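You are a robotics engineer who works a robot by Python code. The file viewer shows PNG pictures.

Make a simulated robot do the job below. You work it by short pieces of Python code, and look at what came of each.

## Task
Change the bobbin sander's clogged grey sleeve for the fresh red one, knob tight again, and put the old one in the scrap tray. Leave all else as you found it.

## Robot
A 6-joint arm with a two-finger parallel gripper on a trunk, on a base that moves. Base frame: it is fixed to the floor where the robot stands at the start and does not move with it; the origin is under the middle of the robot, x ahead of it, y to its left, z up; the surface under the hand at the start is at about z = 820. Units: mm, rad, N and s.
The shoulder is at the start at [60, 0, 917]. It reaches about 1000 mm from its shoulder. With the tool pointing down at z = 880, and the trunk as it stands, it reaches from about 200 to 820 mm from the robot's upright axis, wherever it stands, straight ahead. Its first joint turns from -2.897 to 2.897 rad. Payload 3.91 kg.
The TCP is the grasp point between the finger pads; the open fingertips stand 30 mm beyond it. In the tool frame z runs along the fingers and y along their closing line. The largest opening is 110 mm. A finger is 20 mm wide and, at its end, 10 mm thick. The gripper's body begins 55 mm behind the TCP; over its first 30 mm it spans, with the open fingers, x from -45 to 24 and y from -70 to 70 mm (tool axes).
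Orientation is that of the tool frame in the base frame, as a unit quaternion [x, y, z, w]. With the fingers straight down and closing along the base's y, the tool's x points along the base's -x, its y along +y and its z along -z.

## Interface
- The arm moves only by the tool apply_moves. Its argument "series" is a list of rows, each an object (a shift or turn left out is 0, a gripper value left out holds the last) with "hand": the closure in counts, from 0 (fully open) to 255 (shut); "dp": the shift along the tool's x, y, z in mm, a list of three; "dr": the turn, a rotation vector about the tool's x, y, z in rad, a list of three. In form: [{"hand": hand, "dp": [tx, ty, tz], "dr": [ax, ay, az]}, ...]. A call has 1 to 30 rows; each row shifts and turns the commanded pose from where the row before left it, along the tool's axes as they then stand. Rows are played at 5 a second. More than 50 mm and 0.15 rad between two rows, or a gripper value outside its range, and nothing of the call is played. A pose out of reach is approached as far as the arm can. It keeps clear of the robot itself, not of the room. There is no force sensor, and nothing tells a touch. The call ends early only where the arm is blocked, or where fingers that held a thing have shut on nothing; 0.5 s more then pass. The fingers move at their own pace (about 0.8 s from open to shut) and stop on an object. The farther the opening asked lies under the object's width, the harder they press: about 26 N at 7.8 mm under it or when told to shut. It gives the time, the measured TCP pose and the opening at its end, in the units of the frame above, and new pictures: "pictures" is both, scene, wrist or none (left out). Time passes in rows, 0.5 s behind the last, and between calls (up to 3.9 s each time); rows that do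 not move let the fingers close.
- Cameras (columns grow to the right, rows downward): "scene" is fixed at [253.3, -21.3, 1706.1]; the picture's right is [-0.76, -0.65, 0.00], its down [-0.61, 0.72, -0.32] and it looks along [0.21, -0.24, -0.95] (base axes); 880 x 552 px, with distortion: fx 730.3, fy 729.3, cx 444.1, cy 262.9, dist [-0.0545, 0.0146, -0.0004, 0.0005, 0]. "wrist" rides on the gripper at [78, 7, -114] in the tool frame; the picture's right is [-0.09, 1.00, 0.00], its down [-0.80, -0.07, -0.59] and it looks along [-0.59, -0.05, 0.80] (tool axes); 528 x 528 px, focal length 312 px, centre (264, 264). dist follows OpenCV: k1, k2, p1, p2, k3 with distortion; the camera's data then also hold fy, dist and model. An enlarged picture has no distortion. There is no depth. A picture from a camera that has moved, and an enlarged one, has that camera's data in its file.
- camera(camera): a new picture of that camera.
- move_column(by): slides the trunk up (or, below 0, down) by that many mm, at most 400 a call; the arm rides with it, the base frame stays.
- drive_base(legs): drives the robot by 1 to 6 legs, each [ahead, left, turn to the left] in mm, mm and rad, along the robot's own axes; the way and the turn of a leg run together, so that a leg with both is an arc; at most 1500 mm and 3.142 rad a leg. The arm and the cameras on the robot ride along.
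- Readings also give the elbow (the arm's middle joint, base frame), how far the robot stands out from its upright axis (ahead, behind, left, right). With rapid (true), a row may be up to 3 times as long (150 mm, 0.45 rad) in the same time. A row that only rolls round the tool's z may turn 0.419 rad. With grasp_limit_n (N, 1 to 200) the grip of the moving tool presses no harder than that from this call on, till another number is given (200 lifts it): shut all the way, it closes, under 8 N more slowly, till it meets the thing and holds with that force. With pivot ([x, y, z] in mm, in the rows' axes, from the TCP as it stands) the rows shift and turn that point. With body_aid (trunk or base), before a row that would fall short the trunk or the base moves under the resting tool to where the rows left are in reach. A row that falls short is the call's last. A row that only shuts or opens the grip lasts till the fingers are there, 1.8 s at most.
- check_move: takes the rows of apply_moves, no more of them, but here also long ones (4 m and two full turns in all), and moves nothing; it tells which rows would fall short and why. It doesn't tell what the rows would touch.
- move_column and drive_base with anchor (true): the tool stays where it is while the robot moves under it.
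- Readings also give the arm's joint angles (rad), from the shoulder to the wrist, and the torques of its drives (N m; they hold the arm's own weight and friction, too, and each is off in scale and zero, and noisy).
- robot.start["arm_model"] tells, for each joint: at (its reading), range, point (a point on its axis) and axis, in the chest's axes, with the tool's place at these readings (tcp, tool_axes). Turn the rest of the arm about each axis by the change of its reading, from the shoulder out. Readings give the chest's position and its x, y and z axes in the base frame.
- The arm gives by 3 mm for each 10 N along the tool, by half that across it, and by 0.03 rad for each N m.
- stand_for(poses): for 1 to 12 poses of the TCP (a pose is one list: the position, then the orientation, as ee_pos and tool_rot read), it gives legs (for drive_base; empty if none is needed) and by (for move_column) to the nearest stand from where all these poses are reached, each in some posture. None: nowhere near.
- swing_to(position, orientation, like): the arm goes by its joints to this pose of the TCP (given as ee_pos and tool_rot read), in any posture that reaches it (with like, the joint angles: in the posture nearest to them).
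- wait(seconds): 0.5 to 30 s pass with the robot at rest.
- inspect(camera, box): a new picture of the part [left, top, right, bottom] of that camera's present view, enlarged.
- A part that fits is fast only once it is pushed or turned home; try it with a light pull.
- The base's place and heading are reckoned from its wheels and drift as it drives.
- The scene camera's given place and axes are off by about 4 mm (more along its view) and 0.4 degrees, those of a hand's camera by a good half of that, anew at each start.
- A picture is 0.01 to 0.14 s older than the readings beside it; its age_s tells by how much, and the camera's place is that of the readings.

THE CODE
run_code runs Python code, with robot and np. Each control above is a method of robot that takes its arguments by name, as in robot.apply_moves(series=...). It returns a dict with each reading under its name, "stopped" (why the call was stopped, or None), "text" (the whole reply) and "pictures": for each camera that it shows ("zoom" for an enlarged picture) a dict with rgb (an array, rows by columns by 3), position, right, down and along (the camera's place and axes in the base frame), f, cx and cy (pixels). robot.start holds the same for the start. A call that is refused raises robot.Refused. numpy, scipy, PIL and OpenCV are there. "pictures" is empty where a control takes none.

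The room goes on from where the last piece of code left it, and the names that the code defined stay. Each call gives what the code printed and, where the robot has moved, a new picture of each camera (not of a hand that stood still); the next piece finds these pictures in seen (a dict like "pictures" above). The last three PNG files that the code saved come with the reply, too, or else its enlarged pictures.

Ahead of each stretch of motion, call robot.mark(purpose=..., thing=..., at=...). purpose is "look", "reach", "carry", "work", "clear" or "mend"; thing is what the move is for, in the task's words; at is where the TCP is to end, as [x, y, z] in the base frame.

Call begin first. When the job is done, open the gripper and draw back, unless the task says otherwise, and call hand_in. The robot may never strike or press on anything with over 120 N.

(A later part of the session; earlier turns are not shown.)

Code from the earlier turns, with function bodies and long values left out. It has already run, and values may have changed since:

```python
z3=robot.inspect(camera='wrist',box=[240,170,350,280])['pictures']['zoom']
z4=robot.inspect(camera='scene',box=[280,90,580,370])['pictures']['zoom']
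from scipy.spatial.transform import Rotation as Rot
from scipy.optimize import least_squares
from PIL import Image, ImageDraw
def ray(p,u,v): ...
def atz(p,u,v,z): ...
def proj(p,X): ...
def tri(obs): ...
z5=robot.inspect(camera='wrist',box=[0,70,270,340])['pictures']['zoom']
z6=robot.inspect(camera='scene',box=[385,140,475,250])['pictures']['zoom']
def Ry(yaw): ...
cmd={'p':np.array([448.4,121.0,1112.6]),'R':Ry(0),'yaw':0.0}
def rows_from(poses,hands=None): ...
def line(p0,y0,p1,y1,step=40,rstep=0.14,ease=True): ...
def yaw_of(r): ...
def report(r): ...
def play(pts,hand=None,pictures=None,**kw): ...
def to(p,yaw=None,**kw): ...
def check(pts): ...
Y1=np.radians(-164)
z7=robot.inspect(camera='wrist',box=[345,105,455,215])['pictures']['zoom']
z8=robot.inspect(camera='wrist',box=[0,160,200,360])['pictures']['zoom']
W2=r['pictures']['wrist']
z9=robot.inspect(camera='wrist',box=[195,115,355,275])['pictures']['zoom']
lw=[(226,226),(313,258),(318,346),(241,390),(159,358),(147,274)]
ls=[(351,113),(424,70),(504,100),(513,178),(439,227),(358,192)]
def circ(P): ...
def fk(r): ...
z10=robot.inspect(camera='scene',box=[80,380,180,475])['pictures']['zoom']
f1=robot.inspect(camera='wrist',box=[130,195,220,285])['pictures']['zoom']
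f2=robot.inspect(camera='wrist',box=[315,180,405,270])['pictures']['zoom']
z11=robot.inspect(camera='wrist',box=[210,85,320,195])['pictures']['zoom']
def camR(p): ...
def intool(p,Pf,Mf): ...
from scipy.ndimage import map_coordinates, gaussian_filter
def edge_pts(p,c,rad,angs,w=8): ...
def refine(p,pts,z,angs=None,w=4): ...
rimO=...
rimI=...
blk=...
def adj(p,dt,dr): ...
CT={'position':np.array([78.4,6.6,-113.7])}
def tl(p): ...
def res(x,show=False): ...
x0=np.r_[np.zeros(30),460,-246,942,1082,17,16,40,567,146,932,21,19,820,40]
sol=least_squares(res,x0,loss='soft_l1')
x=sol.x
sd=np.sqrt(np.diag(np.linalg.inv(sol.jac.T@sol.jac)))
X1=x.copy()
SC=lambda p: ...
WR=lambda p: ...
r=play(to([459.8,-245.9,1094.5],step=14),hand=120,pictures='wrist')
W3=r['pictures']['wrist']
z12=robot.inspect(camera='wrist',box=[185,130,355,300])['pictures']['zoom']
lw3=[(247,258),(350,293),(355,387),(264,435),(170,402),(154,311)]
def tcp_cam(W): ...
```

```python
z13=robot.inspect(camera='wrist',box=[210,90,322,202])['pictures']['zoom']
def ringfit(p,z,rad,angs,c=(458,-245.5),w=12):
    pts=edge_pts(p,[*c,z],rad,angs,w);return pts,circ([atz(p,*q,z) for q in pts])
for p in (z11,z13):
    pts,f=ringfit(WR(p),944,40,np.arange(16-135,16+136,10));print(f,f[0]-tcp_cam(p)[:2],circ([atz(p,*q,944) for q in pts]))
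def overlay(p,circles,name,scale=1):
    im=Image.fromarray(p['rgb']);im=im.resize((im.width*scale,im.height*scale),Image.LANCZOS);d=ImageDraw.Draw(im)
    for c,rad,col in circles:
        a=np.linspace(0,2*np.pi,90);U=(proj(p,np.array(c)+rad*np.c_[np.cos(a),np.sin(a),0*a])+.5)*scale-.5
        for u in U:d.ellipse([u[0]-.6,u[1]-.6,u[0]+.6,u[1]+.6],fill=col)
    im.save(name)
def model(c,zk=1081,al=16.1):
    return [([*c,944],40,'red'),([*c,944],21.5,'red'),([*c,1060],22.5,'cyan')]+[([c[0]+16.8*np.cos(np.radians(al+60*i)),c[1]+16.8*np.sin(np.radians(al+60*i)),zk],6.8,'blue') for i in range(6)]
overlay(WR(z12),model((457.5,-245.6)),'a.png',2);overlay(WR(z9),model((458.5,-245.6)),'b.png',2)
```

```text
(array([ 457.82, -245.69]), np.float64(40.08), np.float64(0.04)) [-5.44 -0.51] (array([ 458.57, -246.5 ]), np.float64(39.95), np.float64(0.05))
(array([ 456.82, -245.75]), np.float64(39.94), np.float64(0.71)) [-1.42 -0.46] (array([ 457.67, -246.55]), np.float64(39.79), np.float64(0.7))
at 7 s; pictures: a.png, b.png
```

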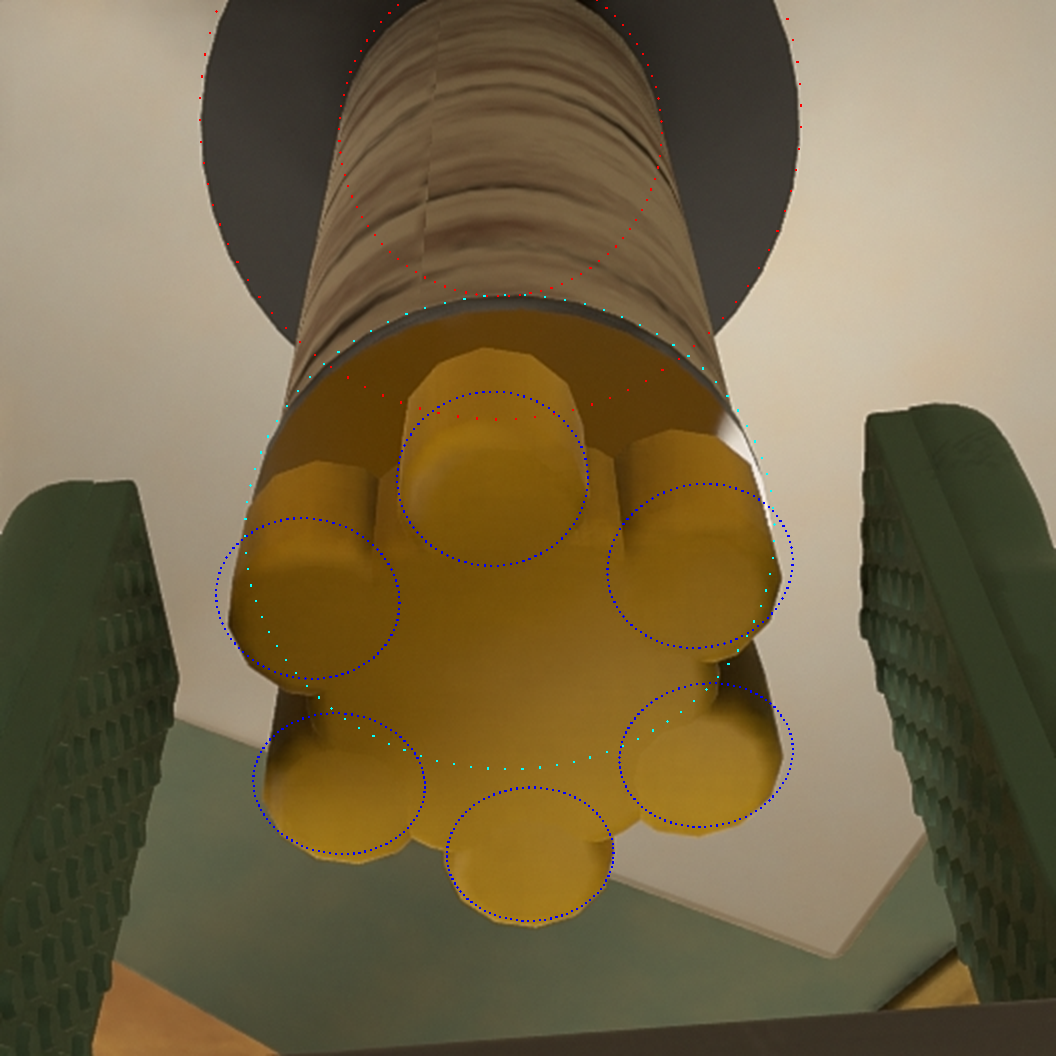

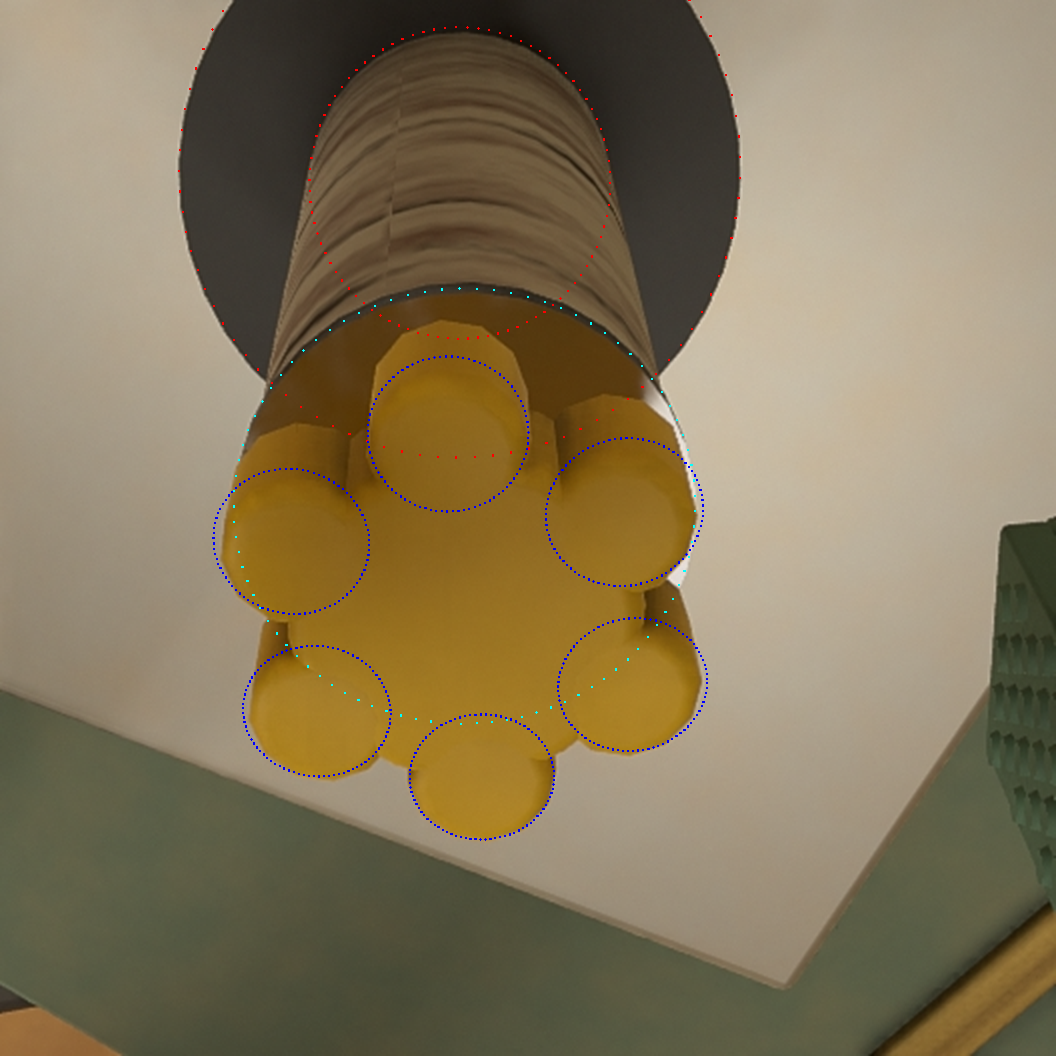

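```python
AX=np.array([458.1,-246.35])
r=play([([*AX,1095.0],Y1)],hand=135)
r=play([([*AX,1095.0],Y1)],hand=255)
z14=robot.inspect(camera='wrist',box=[185,115,355,285])['pictures']['zoom']
robot.mark(purpose='work',thing='knob',at=[*AX,1095])
r=play(to([*AX,1095.1],Y1+0.4,rstep=0.08,ease=False),pictures='wrist')
z15=robot.inspect(camera='wrist',box=[185,115,355,285])['pictures']['zoom']
```

```text
t 7.7 stop None pos [458.7, -245.6, 1095.0] err [0.6  0.75 0.  ] rot err mrad [ 2.26 -1.7   1.71] w 52.0
   q [0.412, 0.349, 0.0, 1.19, 0.002, 1.599, 2.449] tau [1.27, -13.71, -1.67, -9.85, -1.0, -0.03, 0.18]
t 9.0 stop None pos [459.4, -246.8, 1094.2] err [ 1.3  -0.45 -0.8 ] rot err mrad [0.   0.   1.71] w 40.4
   q [0.412, 0.351, 0.0, 1.187, 0.0, 1.6, 2.449] tau [1.23, -13.33, -1.33, -8.85, -0.72, 0.03, 0.17]
t 10.3 stop None pos [459.4, -246.7, 1094.3] err [ 1.3  -0.35 -0.8 ] rot err mrad [ 0.67 -1.89 -6.66] w 40.4
   q [0.414, 0.353, 0.0, 1.185, 0.002, 1.602, 2.056] tau [1.03, -13.78, -1.47, -10.42, -1.0, 0.0, 0.08]
at 10 s; pictures: scene, wrist, 027_zoom.png, 029_zoom.png
```

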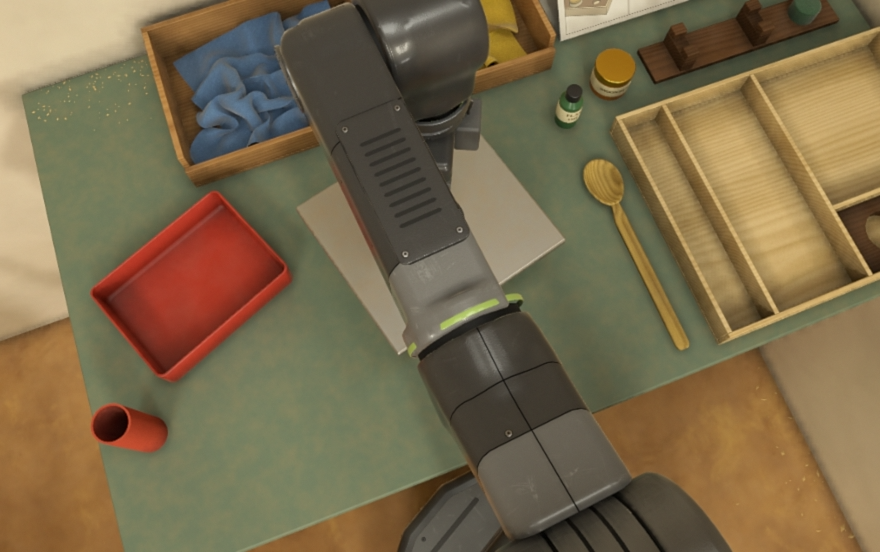

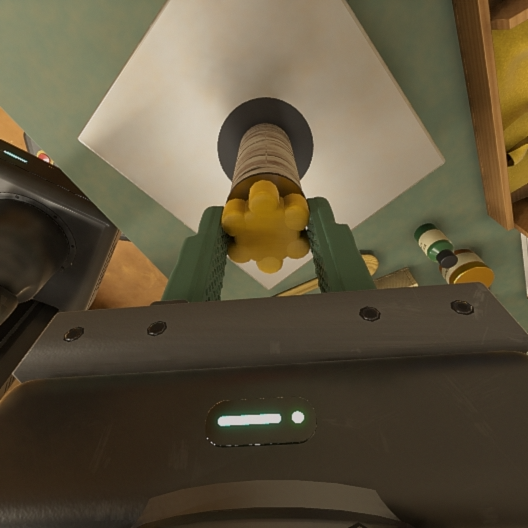

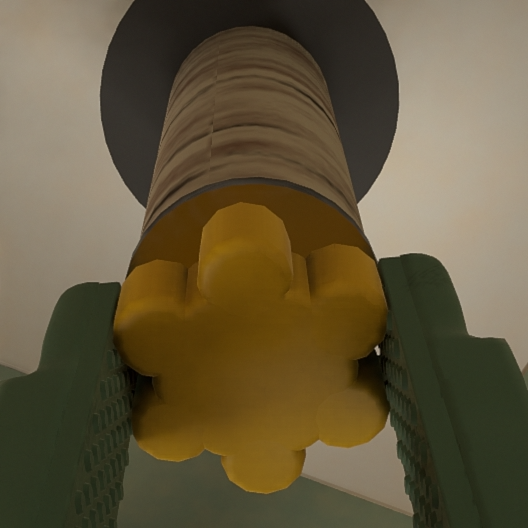

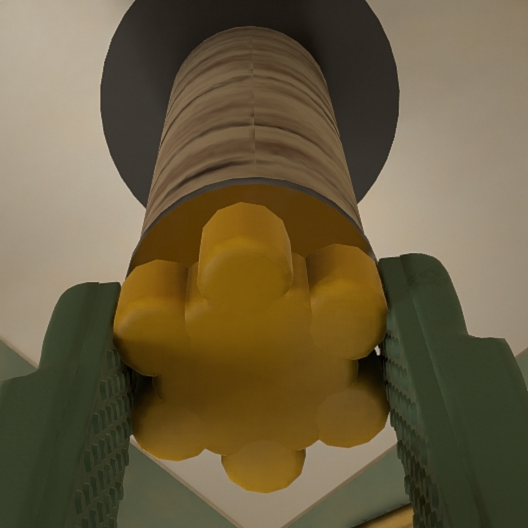

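```python
def twist(dyaw,dz0=0,dz1=0,rate=0.3,xy=None):
    p=cmd['p'].copy();y=cmd['yaw'];sg=np.sign(dyaw);mid=abs(dyaw)-0.28;n=int(np.ceil(mid/rate))
    p1=p+[0,0,dz0]
    if xy is not None: p1[:2]=xy
    pts=[(p1,y+sg*0.14)]+[(p1,y+sg*(0.14+mid*(i+1)/n)) for i in range(n)]+[(p1+[0,0,dz1],y+dyaw)]
    return pts
def ring_tool(p,c0=(0,0),z0=150,w=10,angs=np.arange(-110,111,5)):
    q=WR(tl(p));c=np.array(c0,float);z=z0
    for it in range(2):
        pts=edge_pts(q,[*c,z],40,angs,w if it==0 else 4)
        f=lambda x:[np.linalg.norm(atz(q,*u,x[2])[:2]-x[:2])-40 for u in pts]
        so=least_squares(f,[*c,z],loss='cauchy',f_scale=.1);c,z=so.x[:2],so.x[2]
    return so.x,len(pts),round(float(np.median(np.abs(so.fun))),3)
print(ring_tool(z13),ring_tool(z14),ring_tool(z15))
r=play(twist(2.74,1.0,0.7),pictures='wrist')
z16=robot.inspect(camera='wrist',box=[170,90,365,285])['pictures']['zoom'];print(ring_tool(z16),fk(r)[0],tcp_cam(z16))
```

```text
(array([  0.45,  -0.46, 146.28]), 31, 0.313) (array([ -0.65,  -0.42, 150.88]), 26, 0.031) (array([ -0.68,  -0.36, 150.97]), 26, 0.012)
t 12.9 stop None pos [457.9, -245.6, 1095.0] err [-0.2   0.75 -1.8 ] rot err mrad [-0.55  3.96  5.29] w 40.4
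   q [0.414, 0.354, 0.0, 1.182, 0.0, 1.607, -0.698] tau [2.71, -15.22, -1.91, -11.4, -2.27, -0.63, 0.16]
(array([ -0.75,  -0.56, 151.58]), 45, 0.052) [ 458.65 -246.83 1095.09] [ 458.89 -246.4  1094.13]
at 13 s; pictures: scene, wrist, 032_zoom.png
```

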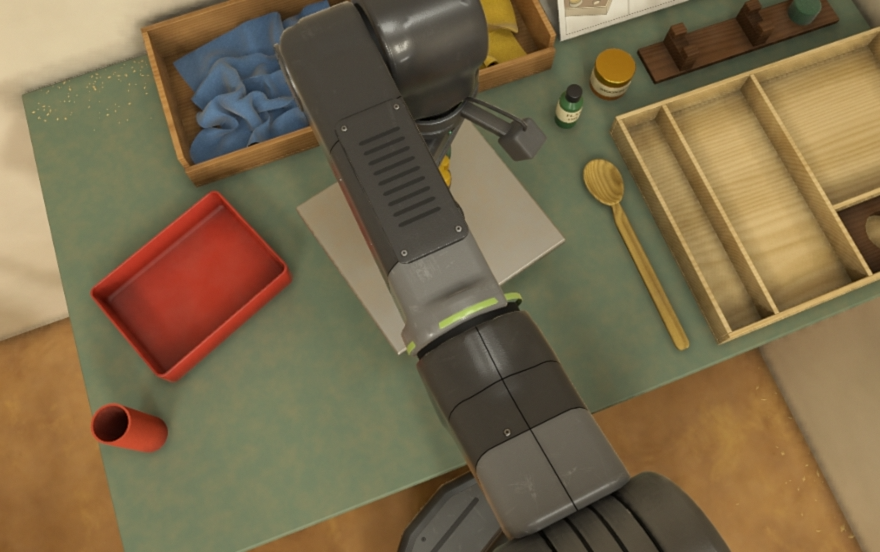

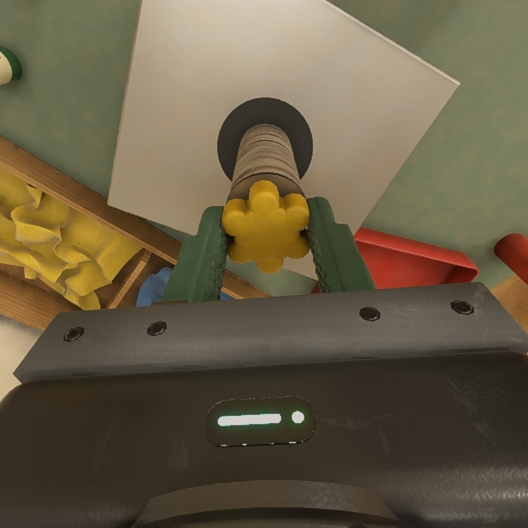

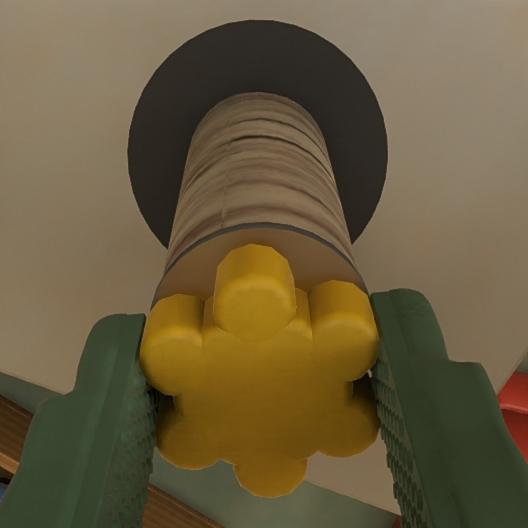

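```python
AX=np.array([458.1,-245.9])
r=play(twist(np.radians(136)-cmd['yaw'],0.5,0.7,xy=AX),pictures='wrist')
z17=robot.inspect(camera='wrist',box=[170,90,365,285])['pictures']['zoom'];print(ring_tool(z17),fk(r)[0],tcp_cam(z17),cmd['p'])
```

```text
t 15.0 stop None pos [458.1, -245.6, 1095.4] err [ 0.   0.3 -2.6] rot err mrad [-0.75 -1.85 -0.87] w 40.4
   q [0.414, 0.349, 0.0, 1.187, 0.0, 1.602, -2.787] tau [2.36, -17.44, -1.78, -11.11, -1.98, 0.75, 0.12]
(array([ -0.64,  -0.42, 152.01]), 45, 0.053) [ 459.01 -247.37 1096.32] [ 457.43 -245.36 1095.47] [ 458.1 -245.9 1098. ]
at 15 s; pictures: scene, wrist, 035_zoom.png
```

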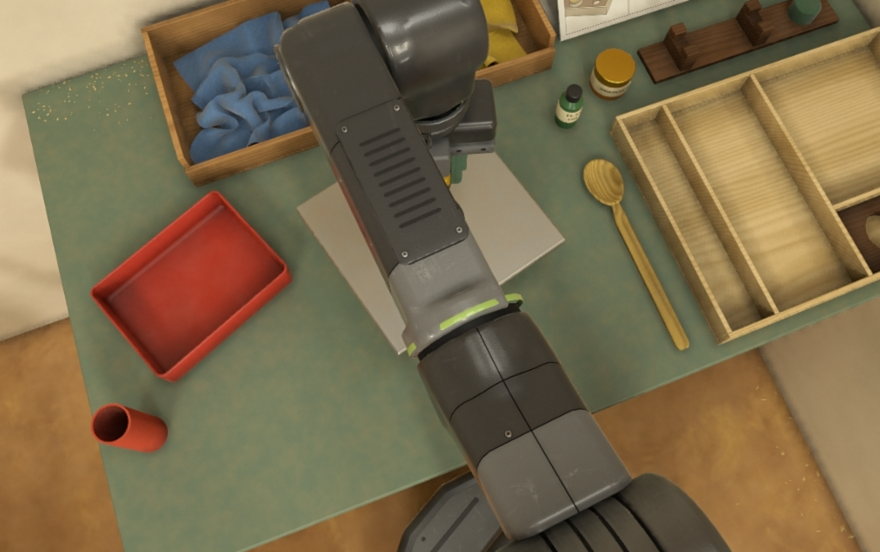

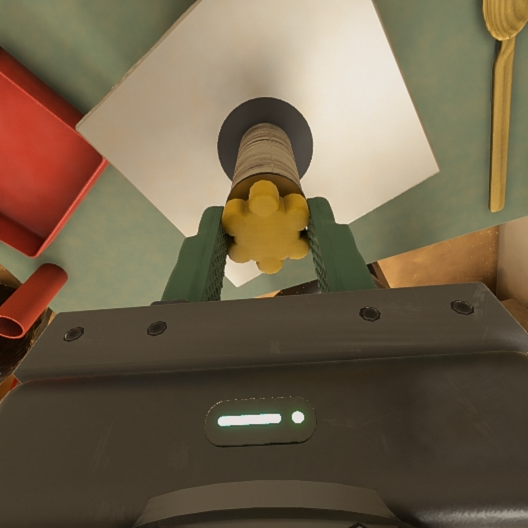

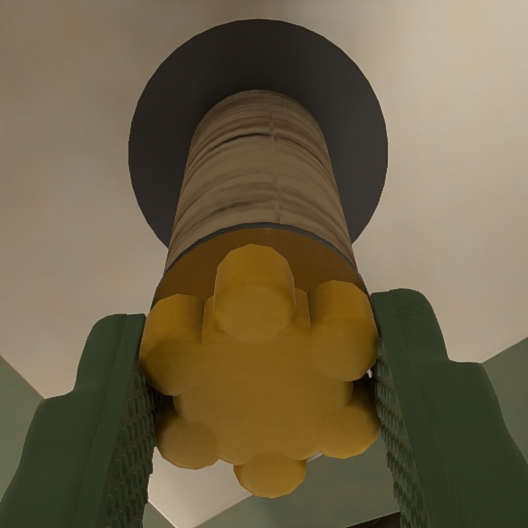

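```python
AX=np.array([458.2,-246.0])
r=play([([*AX,1096.4],cmd['yaw'])]*2,hand=118)
pts=twist(np.radians(-300),0,0,rate=0.41)
r=play(pts+[pts[-1]]*2,hand=[None]*(len(pts)+1)+[255],pictures='wrist')
z18=robot.inspect(camera='wrist',box=[170,90,365,285])['pictures']['zoom'];print(ring_tool(z18))
```

```text
t 15.8 stop None pos [457.4, -246.7, 1097.0] err [-0.8 -0.7  0.6] rot err mrad [-0.75 -1.85  3.59] w 59.4
   q [0.414, 0.347, 0.0, 1.183, -0.002, 1.607, -2.791] tau [1.63, -13.68, -1.62, -9.52, -0.95, -0.05, 0.17]
t 20.1 stop None pos [457.8, -246.3, 1096.9] err [-0.4 -0.3  0.5] rot err mrad [ 0.    0.   -4.51] w 40.7
   q [0.414, 0.351, 0.0, 1.185, -0.002, 1.607, 2.452] tau [1.31, -13.54, -1.74, -9.13, -0.88, -0.17, 0.12]
(array([  1.33,  -0.47, 152.64]), 45, 0.026)
at 20 s; pictures: scene, wrist, 039_zoom.png
```

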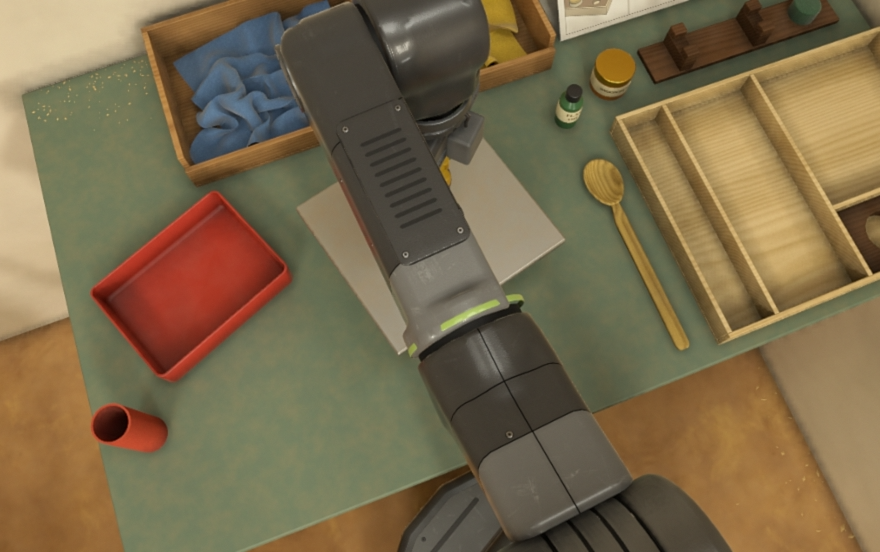

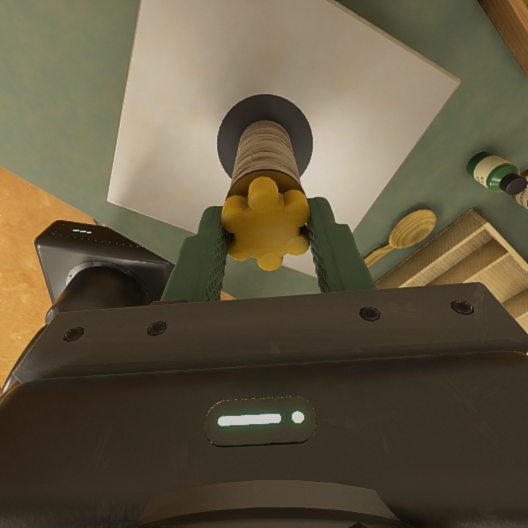

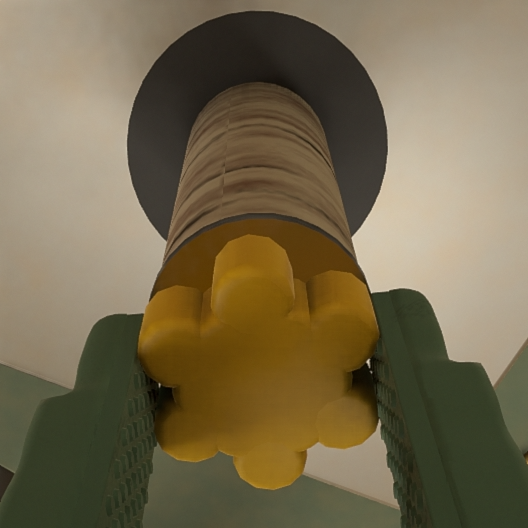

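```python
r=play(twist(np.radians(180),1.6,0.8),pictures='wrist')
z19=robot.inspect(camera='wrist',box=[170,90,365,285])['pictures']['zoom'];print(ring_tool(z19),fk(r)[0],tcp_cam(z19),cmd['p'])
```

```text
t 22.9 stop None pos [459.2, -246.1, 1096.4] err [ 1.  -0.1 -2.4] rot err mrad [ 2.26 -1.7   7.65] w 40.7
   q [0.415, 0.351, 0.0, 1.178, 0.003, 1.607, -0.7] tau [3.65, -16.55, -1.46, -11.46, -2.11, 0.36, 0.12]
(array([  1.63,  -0.5 , 153.15]), 45, 0.014) [ 457.86 -246.81 1097.18] [ 459.13 -244.39 1097.54] [ 458.2 -246.  1098.8]
at 23 s; pictures: scene, wrist, 042_zoom.png
```

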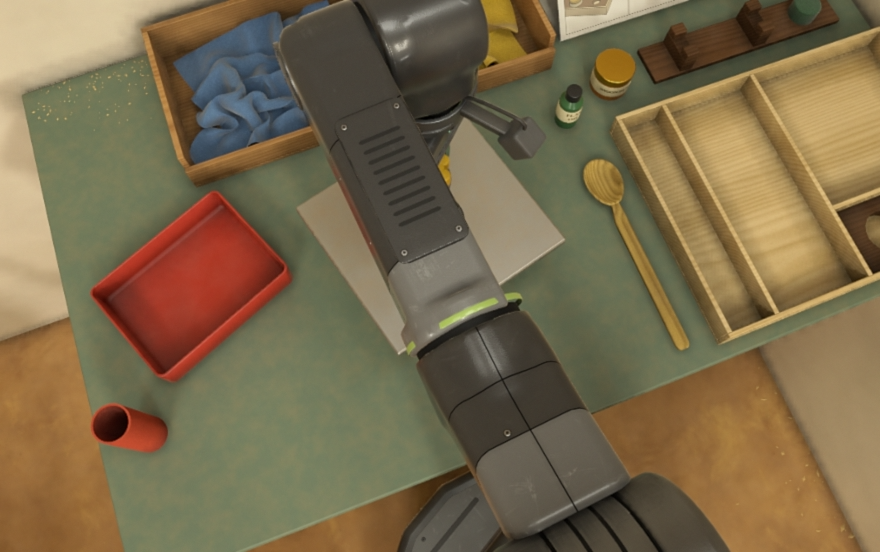

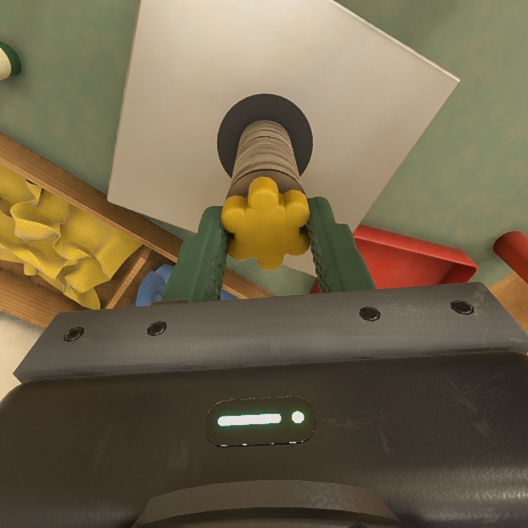

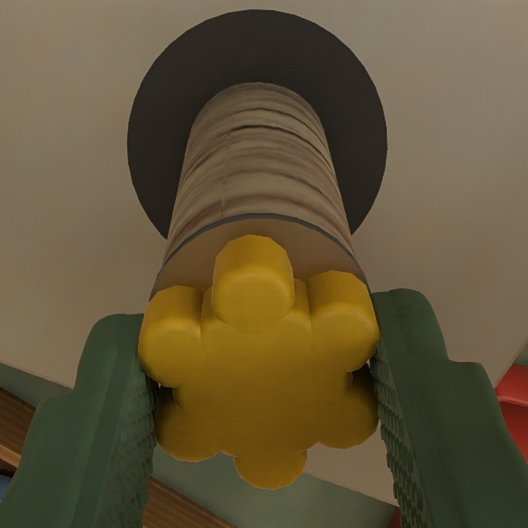

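```python
r=play(twist(np.radians(120),0.6,0.6),pictures='wrist')
z20=robot.inspect(camera='wrist',box=[170,90,365,285])['pictures']['zoom'];print(ring_tool(z20),fk(r)[0],tcp_cam(z20),cmd['p'])
```

```text
t 25.0 stop None pos [456.6, -245.8, 1096.3] err [-1.6  0.2 -3.7] rot err mrad [4.1  4.81 5.45] w 40.7
   q [0.414, 0.353, 0.0, 1.178, 0.002, 1.618, -2.794] tau [2.91, -16.53, -1.55, -13.01, -2.16, -1.14, 0.11]
(array([  1.93,  -0.44, 153.75]), 45, 0.04) [ 456.99 -245.68 1096.52] [ 455.35 -244.63 1096.75] [ 458.2 -246.  1100. ]
at 25 s; pictures: scene, wrist, 045_zoom.png
```

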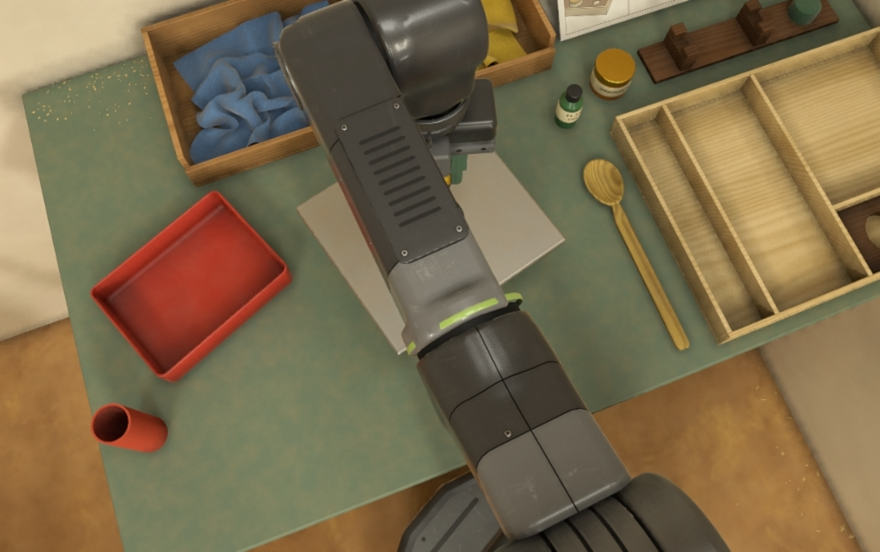

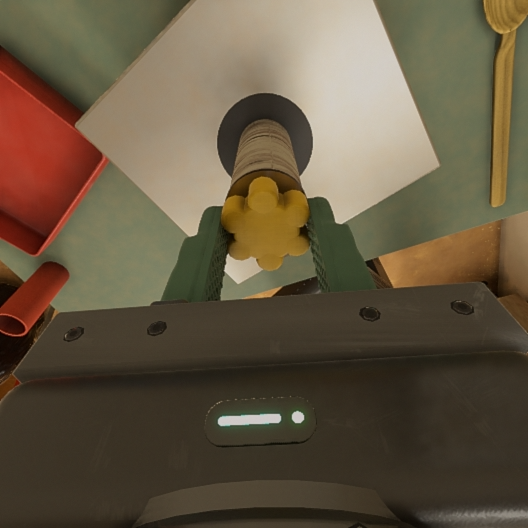

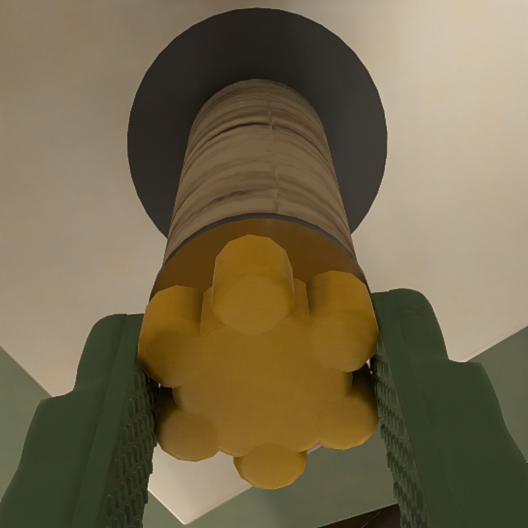

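```python
def zoomk(): return robot.inspect(camera='wrist',box=[170,90,365,285])['pictures']['zoom']
AX=np.array([458.5,-246.0])
r=play([([*AX,1097.3],cmd['yaw'])]*2,hand=118)
r=play(twist(np.radians(-300),0,0,rate=0.41))
g=ring_tool(zoomk());print(g)
d=cmd['R'].apply([g[0][0],g[0][1]+0.45,0]);print(d)
if np.linalg.norm(d)>0.5 and np.linalg.norm(d)<3: r=play([(cmd['p']+d,cmd['yaw'])]*2,hand=[135,255])
else: r=play([(cmd['p'],cmd['yaw'])],hand=255)
print(ring_tool(zoomk()),cmd['p'])
r=play(twist(np.radians(150),1.6,0.8),pictures='wrist')
z21=zoomk();print(ring_tool(z21),fk(r)[0],tcp_cam(z21),cmd['p'])
```

```text
t 25.5 stop None pos [459.6, -247.7, 1096.4] err [ 1.1 -1.7 -0.9] rot err mrad [-0.   -0.   -0.87] w 58.7
   q [0.414, 0.354, 0.0, 1.178, -0.002, 1.609, -2.787] tau [1.06, -14.57, -1.71, -9.17, -1.09, -0.16, 0.15]
t 28.9 stop None pos [456.9, -244.6, 1098.2] err [-1.6  1.4  0.9] rot err mrad [ 1.98  0.28 -2.25] w 58.7
   q [0.414, 0.351, 0.0, 1.178, 0.0, 1.614, 2.452] tau [1.35, -14.23, -1.66, -10.01, -0.89, 0.03, 0.1]
(array([  0.62,  -0.29, 154.16]), 45, 0.014)
[0.64 0.02 0.  ]
t 30.3 stop None pos [458.3, -246.3, 1097.0] err [-0.84 -0.32 -0.3 ] rot err mrad [ 1.98  0.28 -2.25] w 40.5
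   q [0.414, 0.353, 0.0, 1.176, 0.0, 1.614, 2.452] tau [1.33, -14.41, -1.34, -10.64, -0.9, -0.05, 0.08]
(array([  0.2,  -0.1, 154.3]), 45, 0.013) [ 459.14 -245.98 1097.3 ]
t 32.7 stop None pos [458.6, -246.3, 1097.5] err [-0.54 -0.32 -2.2 ] rot err mrad [-1.98  0.24 -0.15] w 40.5
   q [0.412, 0.351, 0.0, 1.176, -0.002, 1.613, -0.169] tau [1.66, -15.63, -1.77, -13.08, -1.54, -0.61, 0.03]
(array([  0.02,  -0.08, 154.87]), 45, 0.022) [ 458.12 -246.14 1098.44] [ 458.63 -245.18 1097.9 ] [ 459.14 -245.98 1099.7 ]
at 33 s; pictures: scene, wrist, 049_zoom.png, 051_zoom.png, 053_zoom.png
```

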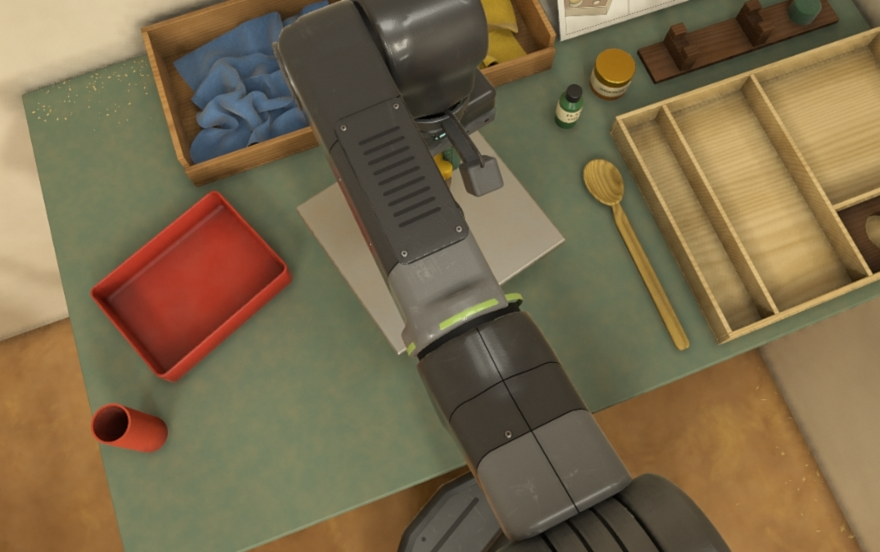

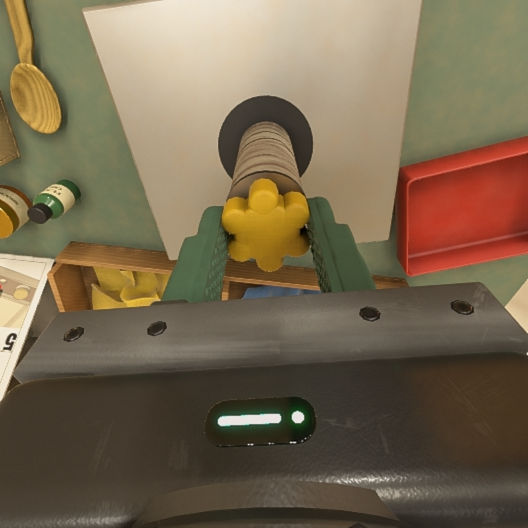

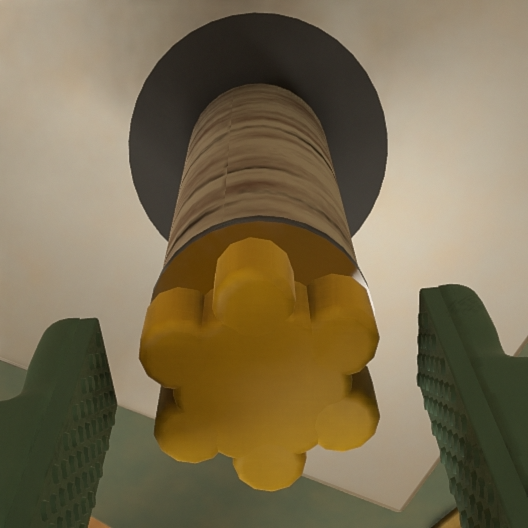

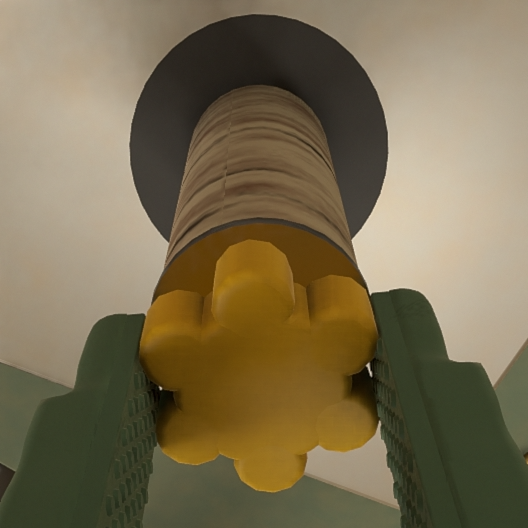

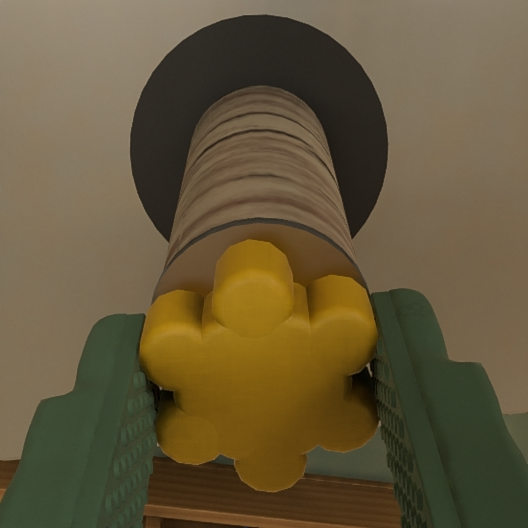

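```python
AX=np.array([458.8,-245.85])
r=play(twist(np.radians(150),0.7,0.8,xy=AX),pictures='wrist')
z22=zoomk();print(ring_tool(z22),fk(r)[0],tcp_cam(z22),cmd['p'])
```

```text
t 35.0 stop None pos [459.4, -245.5, 1099.0] err [ 0.6   0.35 -2.2 ] rot err mrad [ 6.31 -0.39  3.59] w 40.5
   q [0.415, 0.353, 0.0, 1.173, 0.003, 1.618, -2.793] tau [2.71, -16.23, -1.78, -12.91, -2.02, -0.54, 0.1]
(array([  0.32,  -0.04, 155.33]), 45, 0.016) [ 458.16 -246.35 1098.23] [ 457.27 -246.46 1099.52] [ 458.8  -245.85 1101.2 ]
at 35 s; pictures: scene, wrist, 056_zoom.png
```

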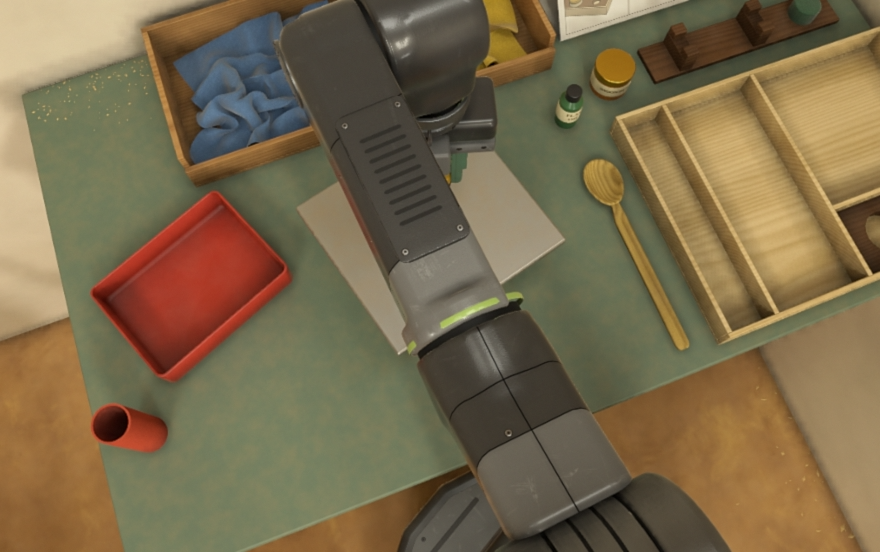

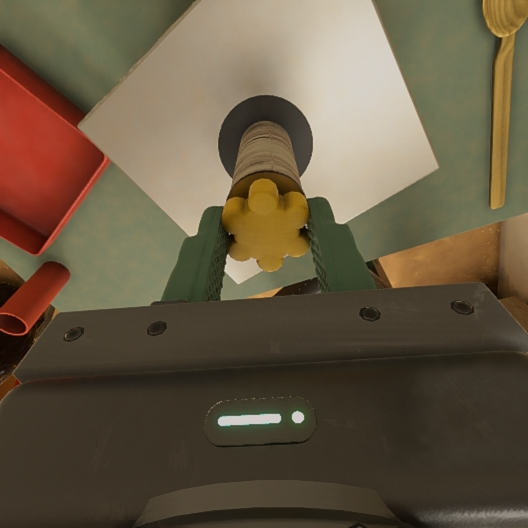

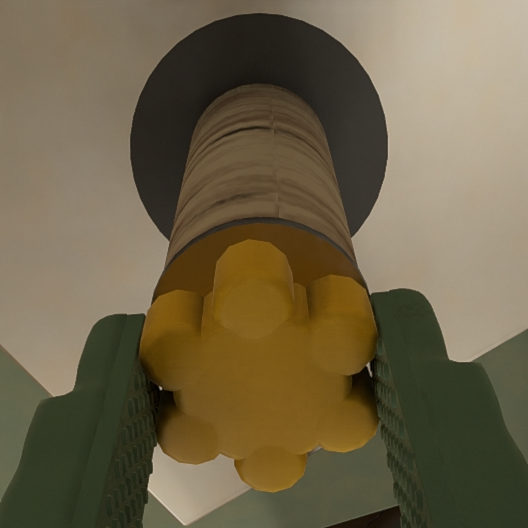

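```python
AX=np.array([458.9,-245.7])
def regrip(z,dyaw):
    pts0=[(np.array([*AX,z]),cmd['yaw'])]*2
    sv=dict(cmd);cmd['p']=np.array([*AX,z]);pts=twist(dyaw,0,0,rate=0.41);cmd.update(sv)
    allp=pts0+pts+[pts[-1]]*2
    return play(allp,hand=[119,118]+[None]*(len(pts)+1)+[255])
r=play([([*AX,1098.4],cmd['yaw'])],hand=118)
pts=twist(np.radians(-300),0,0,rate=0.41)
r=play(pts+[pts[-1]]*2,hand=[None]*(len(pts)+1)+[255])
print(ring_tool(zoomk()),cmd['p'])
r=play(twist(np.radians(190),1.7,1.0),pictures='wrist')
z21=zoomk();print(ring_tool(z21),fk(r)[0],tcp_cam(z21),cmd['p'])
```

```text
t 35.7 stop None pos [458.9, -248.7, 1098.6] err [ 0.  -3.   0.2] rot err mrad [ 6.32 -0.39 -3.47] w 58.8
   q [0.417, 0.354, 0.0, 1.171, 0.003, 1.616, -2.787] tau [1.27, -13.67, -1.88, -9.72, -1.01, -0.09, 0.22]
t 40.1 stop None pos [458.9, -245.2, 1099.2] err [0.  0.5 0.8] rot err mrad [ 1.7   2.26 -2.25] w 40.5
   q [0.412, 0.353, 0.0, 1.173, 0.0, 1.618, 2.452] tau [1.3, -13.6, -1.33, -8.68, -0.81, -0.11, 0.09]
(array([ -0.2 ,  -0.13, 155.68]), 45, 0.014) [ 458.9 -245.7 1098.4]
t 43.1 stop None pos [458.7, -246.7, 1100.1] err [-0.2 -1.  -1. ] rot err mrad [-1.5  -2.4   0.26] w 40.5
   q [0.412, 0.349, 0.0, 1.175, 0.0, 1.614, -0.866] tau [0.86, -15.34, -1.76, -10.76, -0.77, 0.57, 0.1]
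(array([ -0.25,  -0.26, 156.28]), 45, 0.018) [ 460.13 -246.26 1099.72] [ 458.56 -245.85 1098.66] [ 458.9 -245.7 1101.1]
at 43 s; pictures: scene, wrist, 060_zoom.png, 062_zoom.png
```

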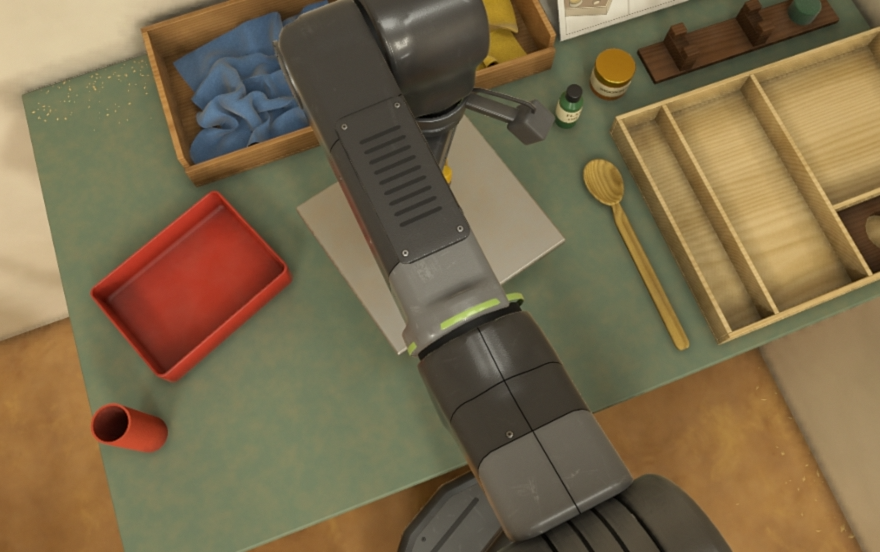

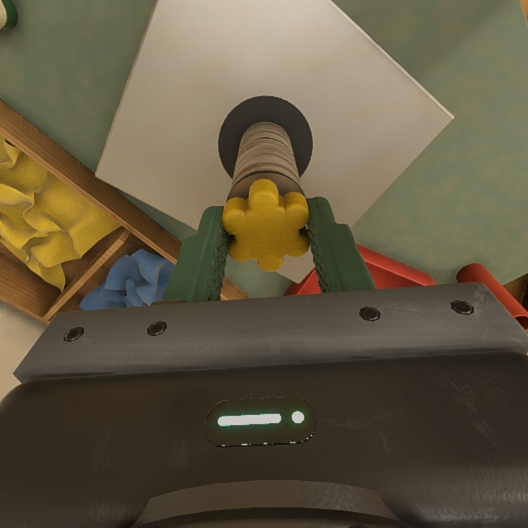

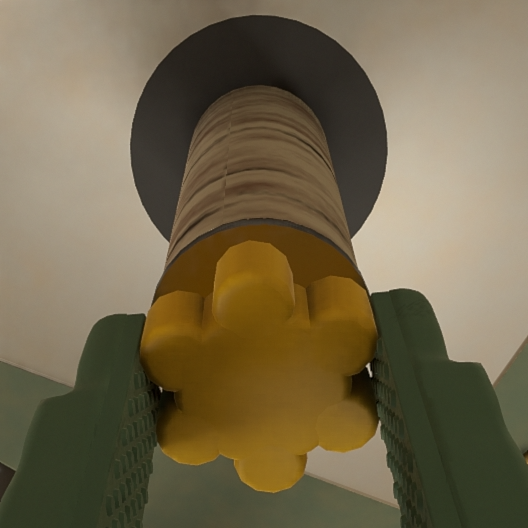

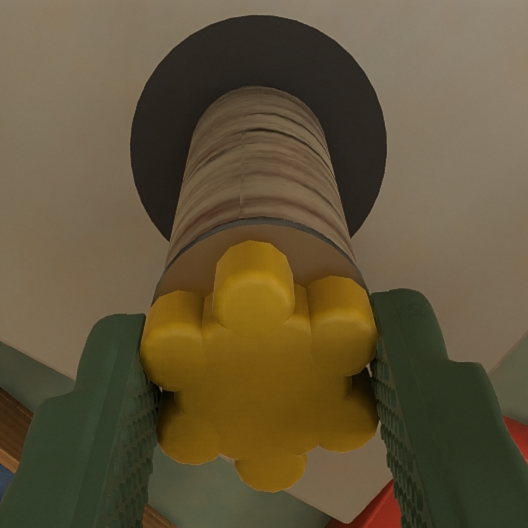

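```python
r=play(twist(np.radians(110),1.0,1.2),pictures='wrist')
z22=zoomk();print(ring_tool(z22),fk(r)[0],tcp_cam(z22),cmd['p'])
```

```text
t 45.0 stop None pos [459.0, -246.8, 1100.5] err [ 0.1 -1.1 -2.8] rot err mrad [ 1.85 -0.75  3.59] w 40.5
   q [0.414, 0.351, 0.0, 1.169, 0.002, 1.621, -2.791] tau [0.88, -17.85, -1.92, -14.04, -1.74, -0.35, 0.12]
(array([ -0.1 ,  -0.23, 156.73]), 45, 0.008) [ 460.11 -246.72 1100.8 ] [ 457.39 -247.02 1098.77] [ 458.9 -245.7 1103.3]
at 45 s; pictures: scene, wrist, 065_zoom.png
```

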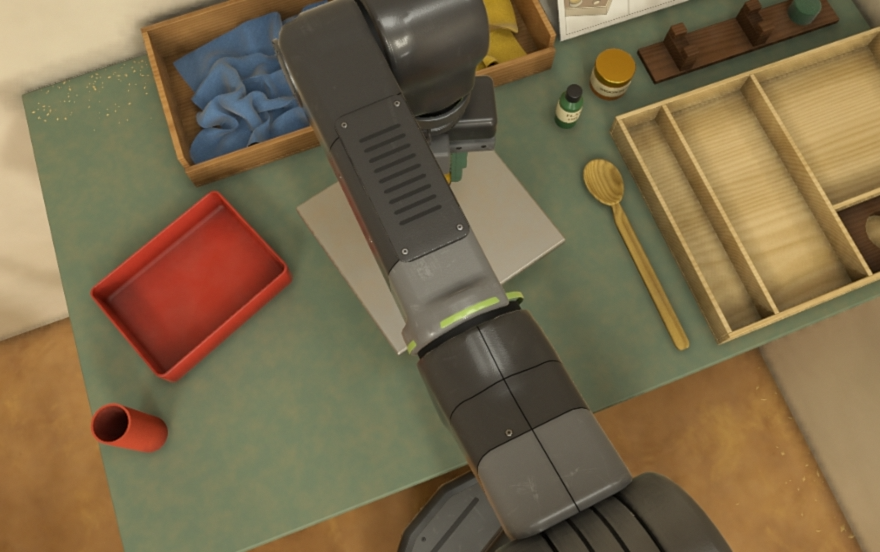

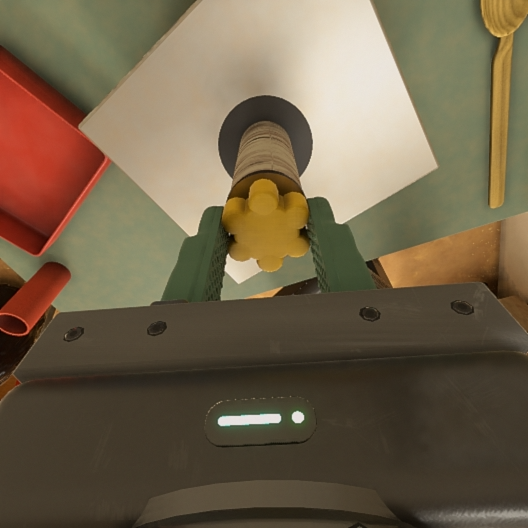

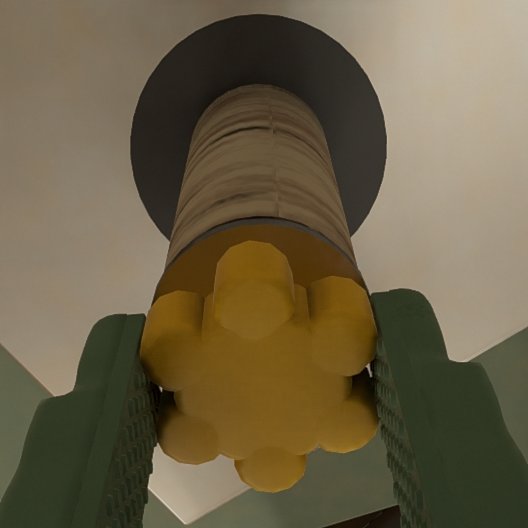

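```python
ims=[Image.fromarray(z['rgb'][190:290,160:360]).resize((800,400),Image.LANCZOS) for z in (z17,z22)]
im=Image.new('RGB',(800,800));im.paste(ims[0],(0,0));im.paste(ims[1],(0,400));im=im.point(lambda v:min(255,v*1.8));im.save('c.png')
```

```text
at 45 s; pictures: c.png
```

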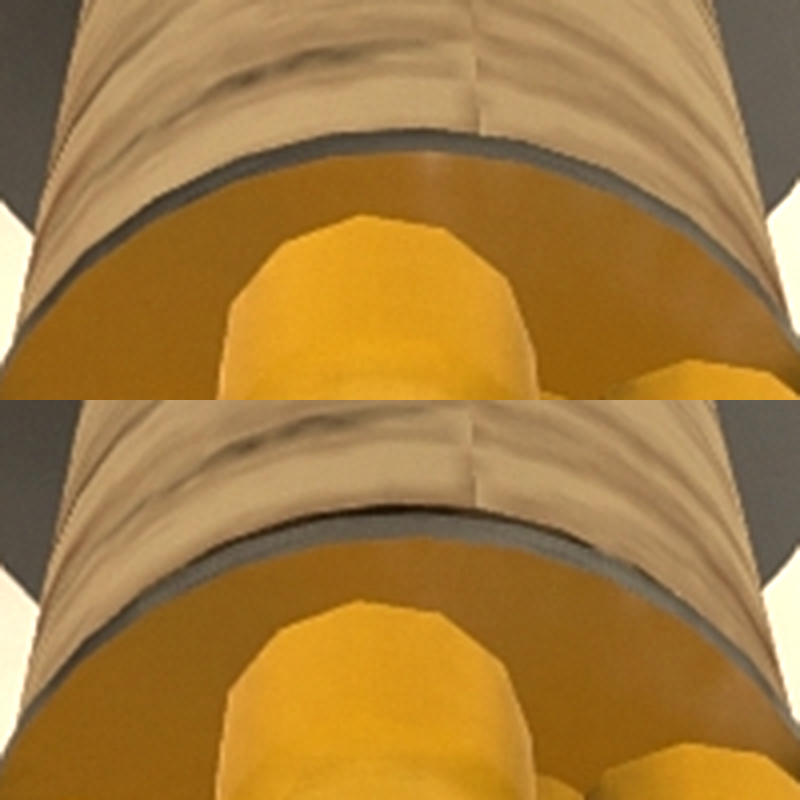

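```python
def stroke_off(z):
    global r
    r=play([([*AX,z],cmd['yaw'])],hand=118)
    pts=twist(np.radians(-300),0,0,rate=0.41)
    r=play(pts+[pts[-1]]*2,hand=[None]*(len(pts)+1)+[255])
    g0=ring_tool(zoomk());print(g0,cmd['p'])
    r=play(twist(np.radians(150),2.0,1.0))
    g=ring_tool(zoomk());print(g,cmd['p'])
    if g[0][2]-g0[0][2]>1.2: print('FREE');return
    r=play(twist(np.radians(150),0.4,0.6))
    g=ring_tool(zoomk());print(g,cmd['p'])
stroke_off(1099.3)
```

```text
t 45.7 stop None pos [457.6, -245.4, 1099.0] err [-1.3  0.3 -0.3] rot err mrad [4.46 0.36 3.59] w 59.7
   q [0.414, 0.353, 0.0, 1.173, 0.002, 1.618, -2.791] tau [1.18, -13.68, -1.59, -9.32, -1.0, -0.04, 0.19]
t 50.2 stop None pos [459.1, -246.3, 1099.5] err [ 0.2 -0.6  0.2] rot err mrad [ 4.24 -1.42 -0.27] w 40.3
   q [0.414, 0.351, 0.0, 1.171, 0.003, 1.618, 2.447] tau [1.31, -13.1, -1.82, -8.66, -0.78, -0.08, 0.11]
(array([ -0.45,   0.01, 156.25]), 45, 0.004) [ 458.9 -245.7 1099.3]
t 52.6 stop None pos [458.6, -246.9, 1100.3] err [-0.3 -1.2 -2. ] rot err mrad [0.24 1.98 5.81] w 40.3
   q [0.412, 0.353, 0.0, 1.171, -0.002, 1.62, -0.173] tau [1.24, -15.52, -1.69, -12.2, -1.49, -0.78, 0.1]
(array([ -0.54,  -0.1 , 156.65]), 45, 0.059) [ 458.9 -245.7 1102.3]
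t 54.9 stop None pos [459.9, -246.4, 1103.3] err [ 1.  -0.7  0. ] rot err mrad [-1.85  0.75  1.74] w 40.3
   q [0.412, 0.351, 0.0, 1.164, -0.002, 1.625, -2.787] tau [1.14, -13.94, -1.52, -10.14, -0.91, -0.16, 0.13]
(array([ -0.54,  -0.24, 158.89]), 45, 0.008) [ 458.9 -245.7 1103.3]
at 55 s; pictures: scene, wrist, 069_zoom.png, 071_zoom.png, 073_zoom.png
```

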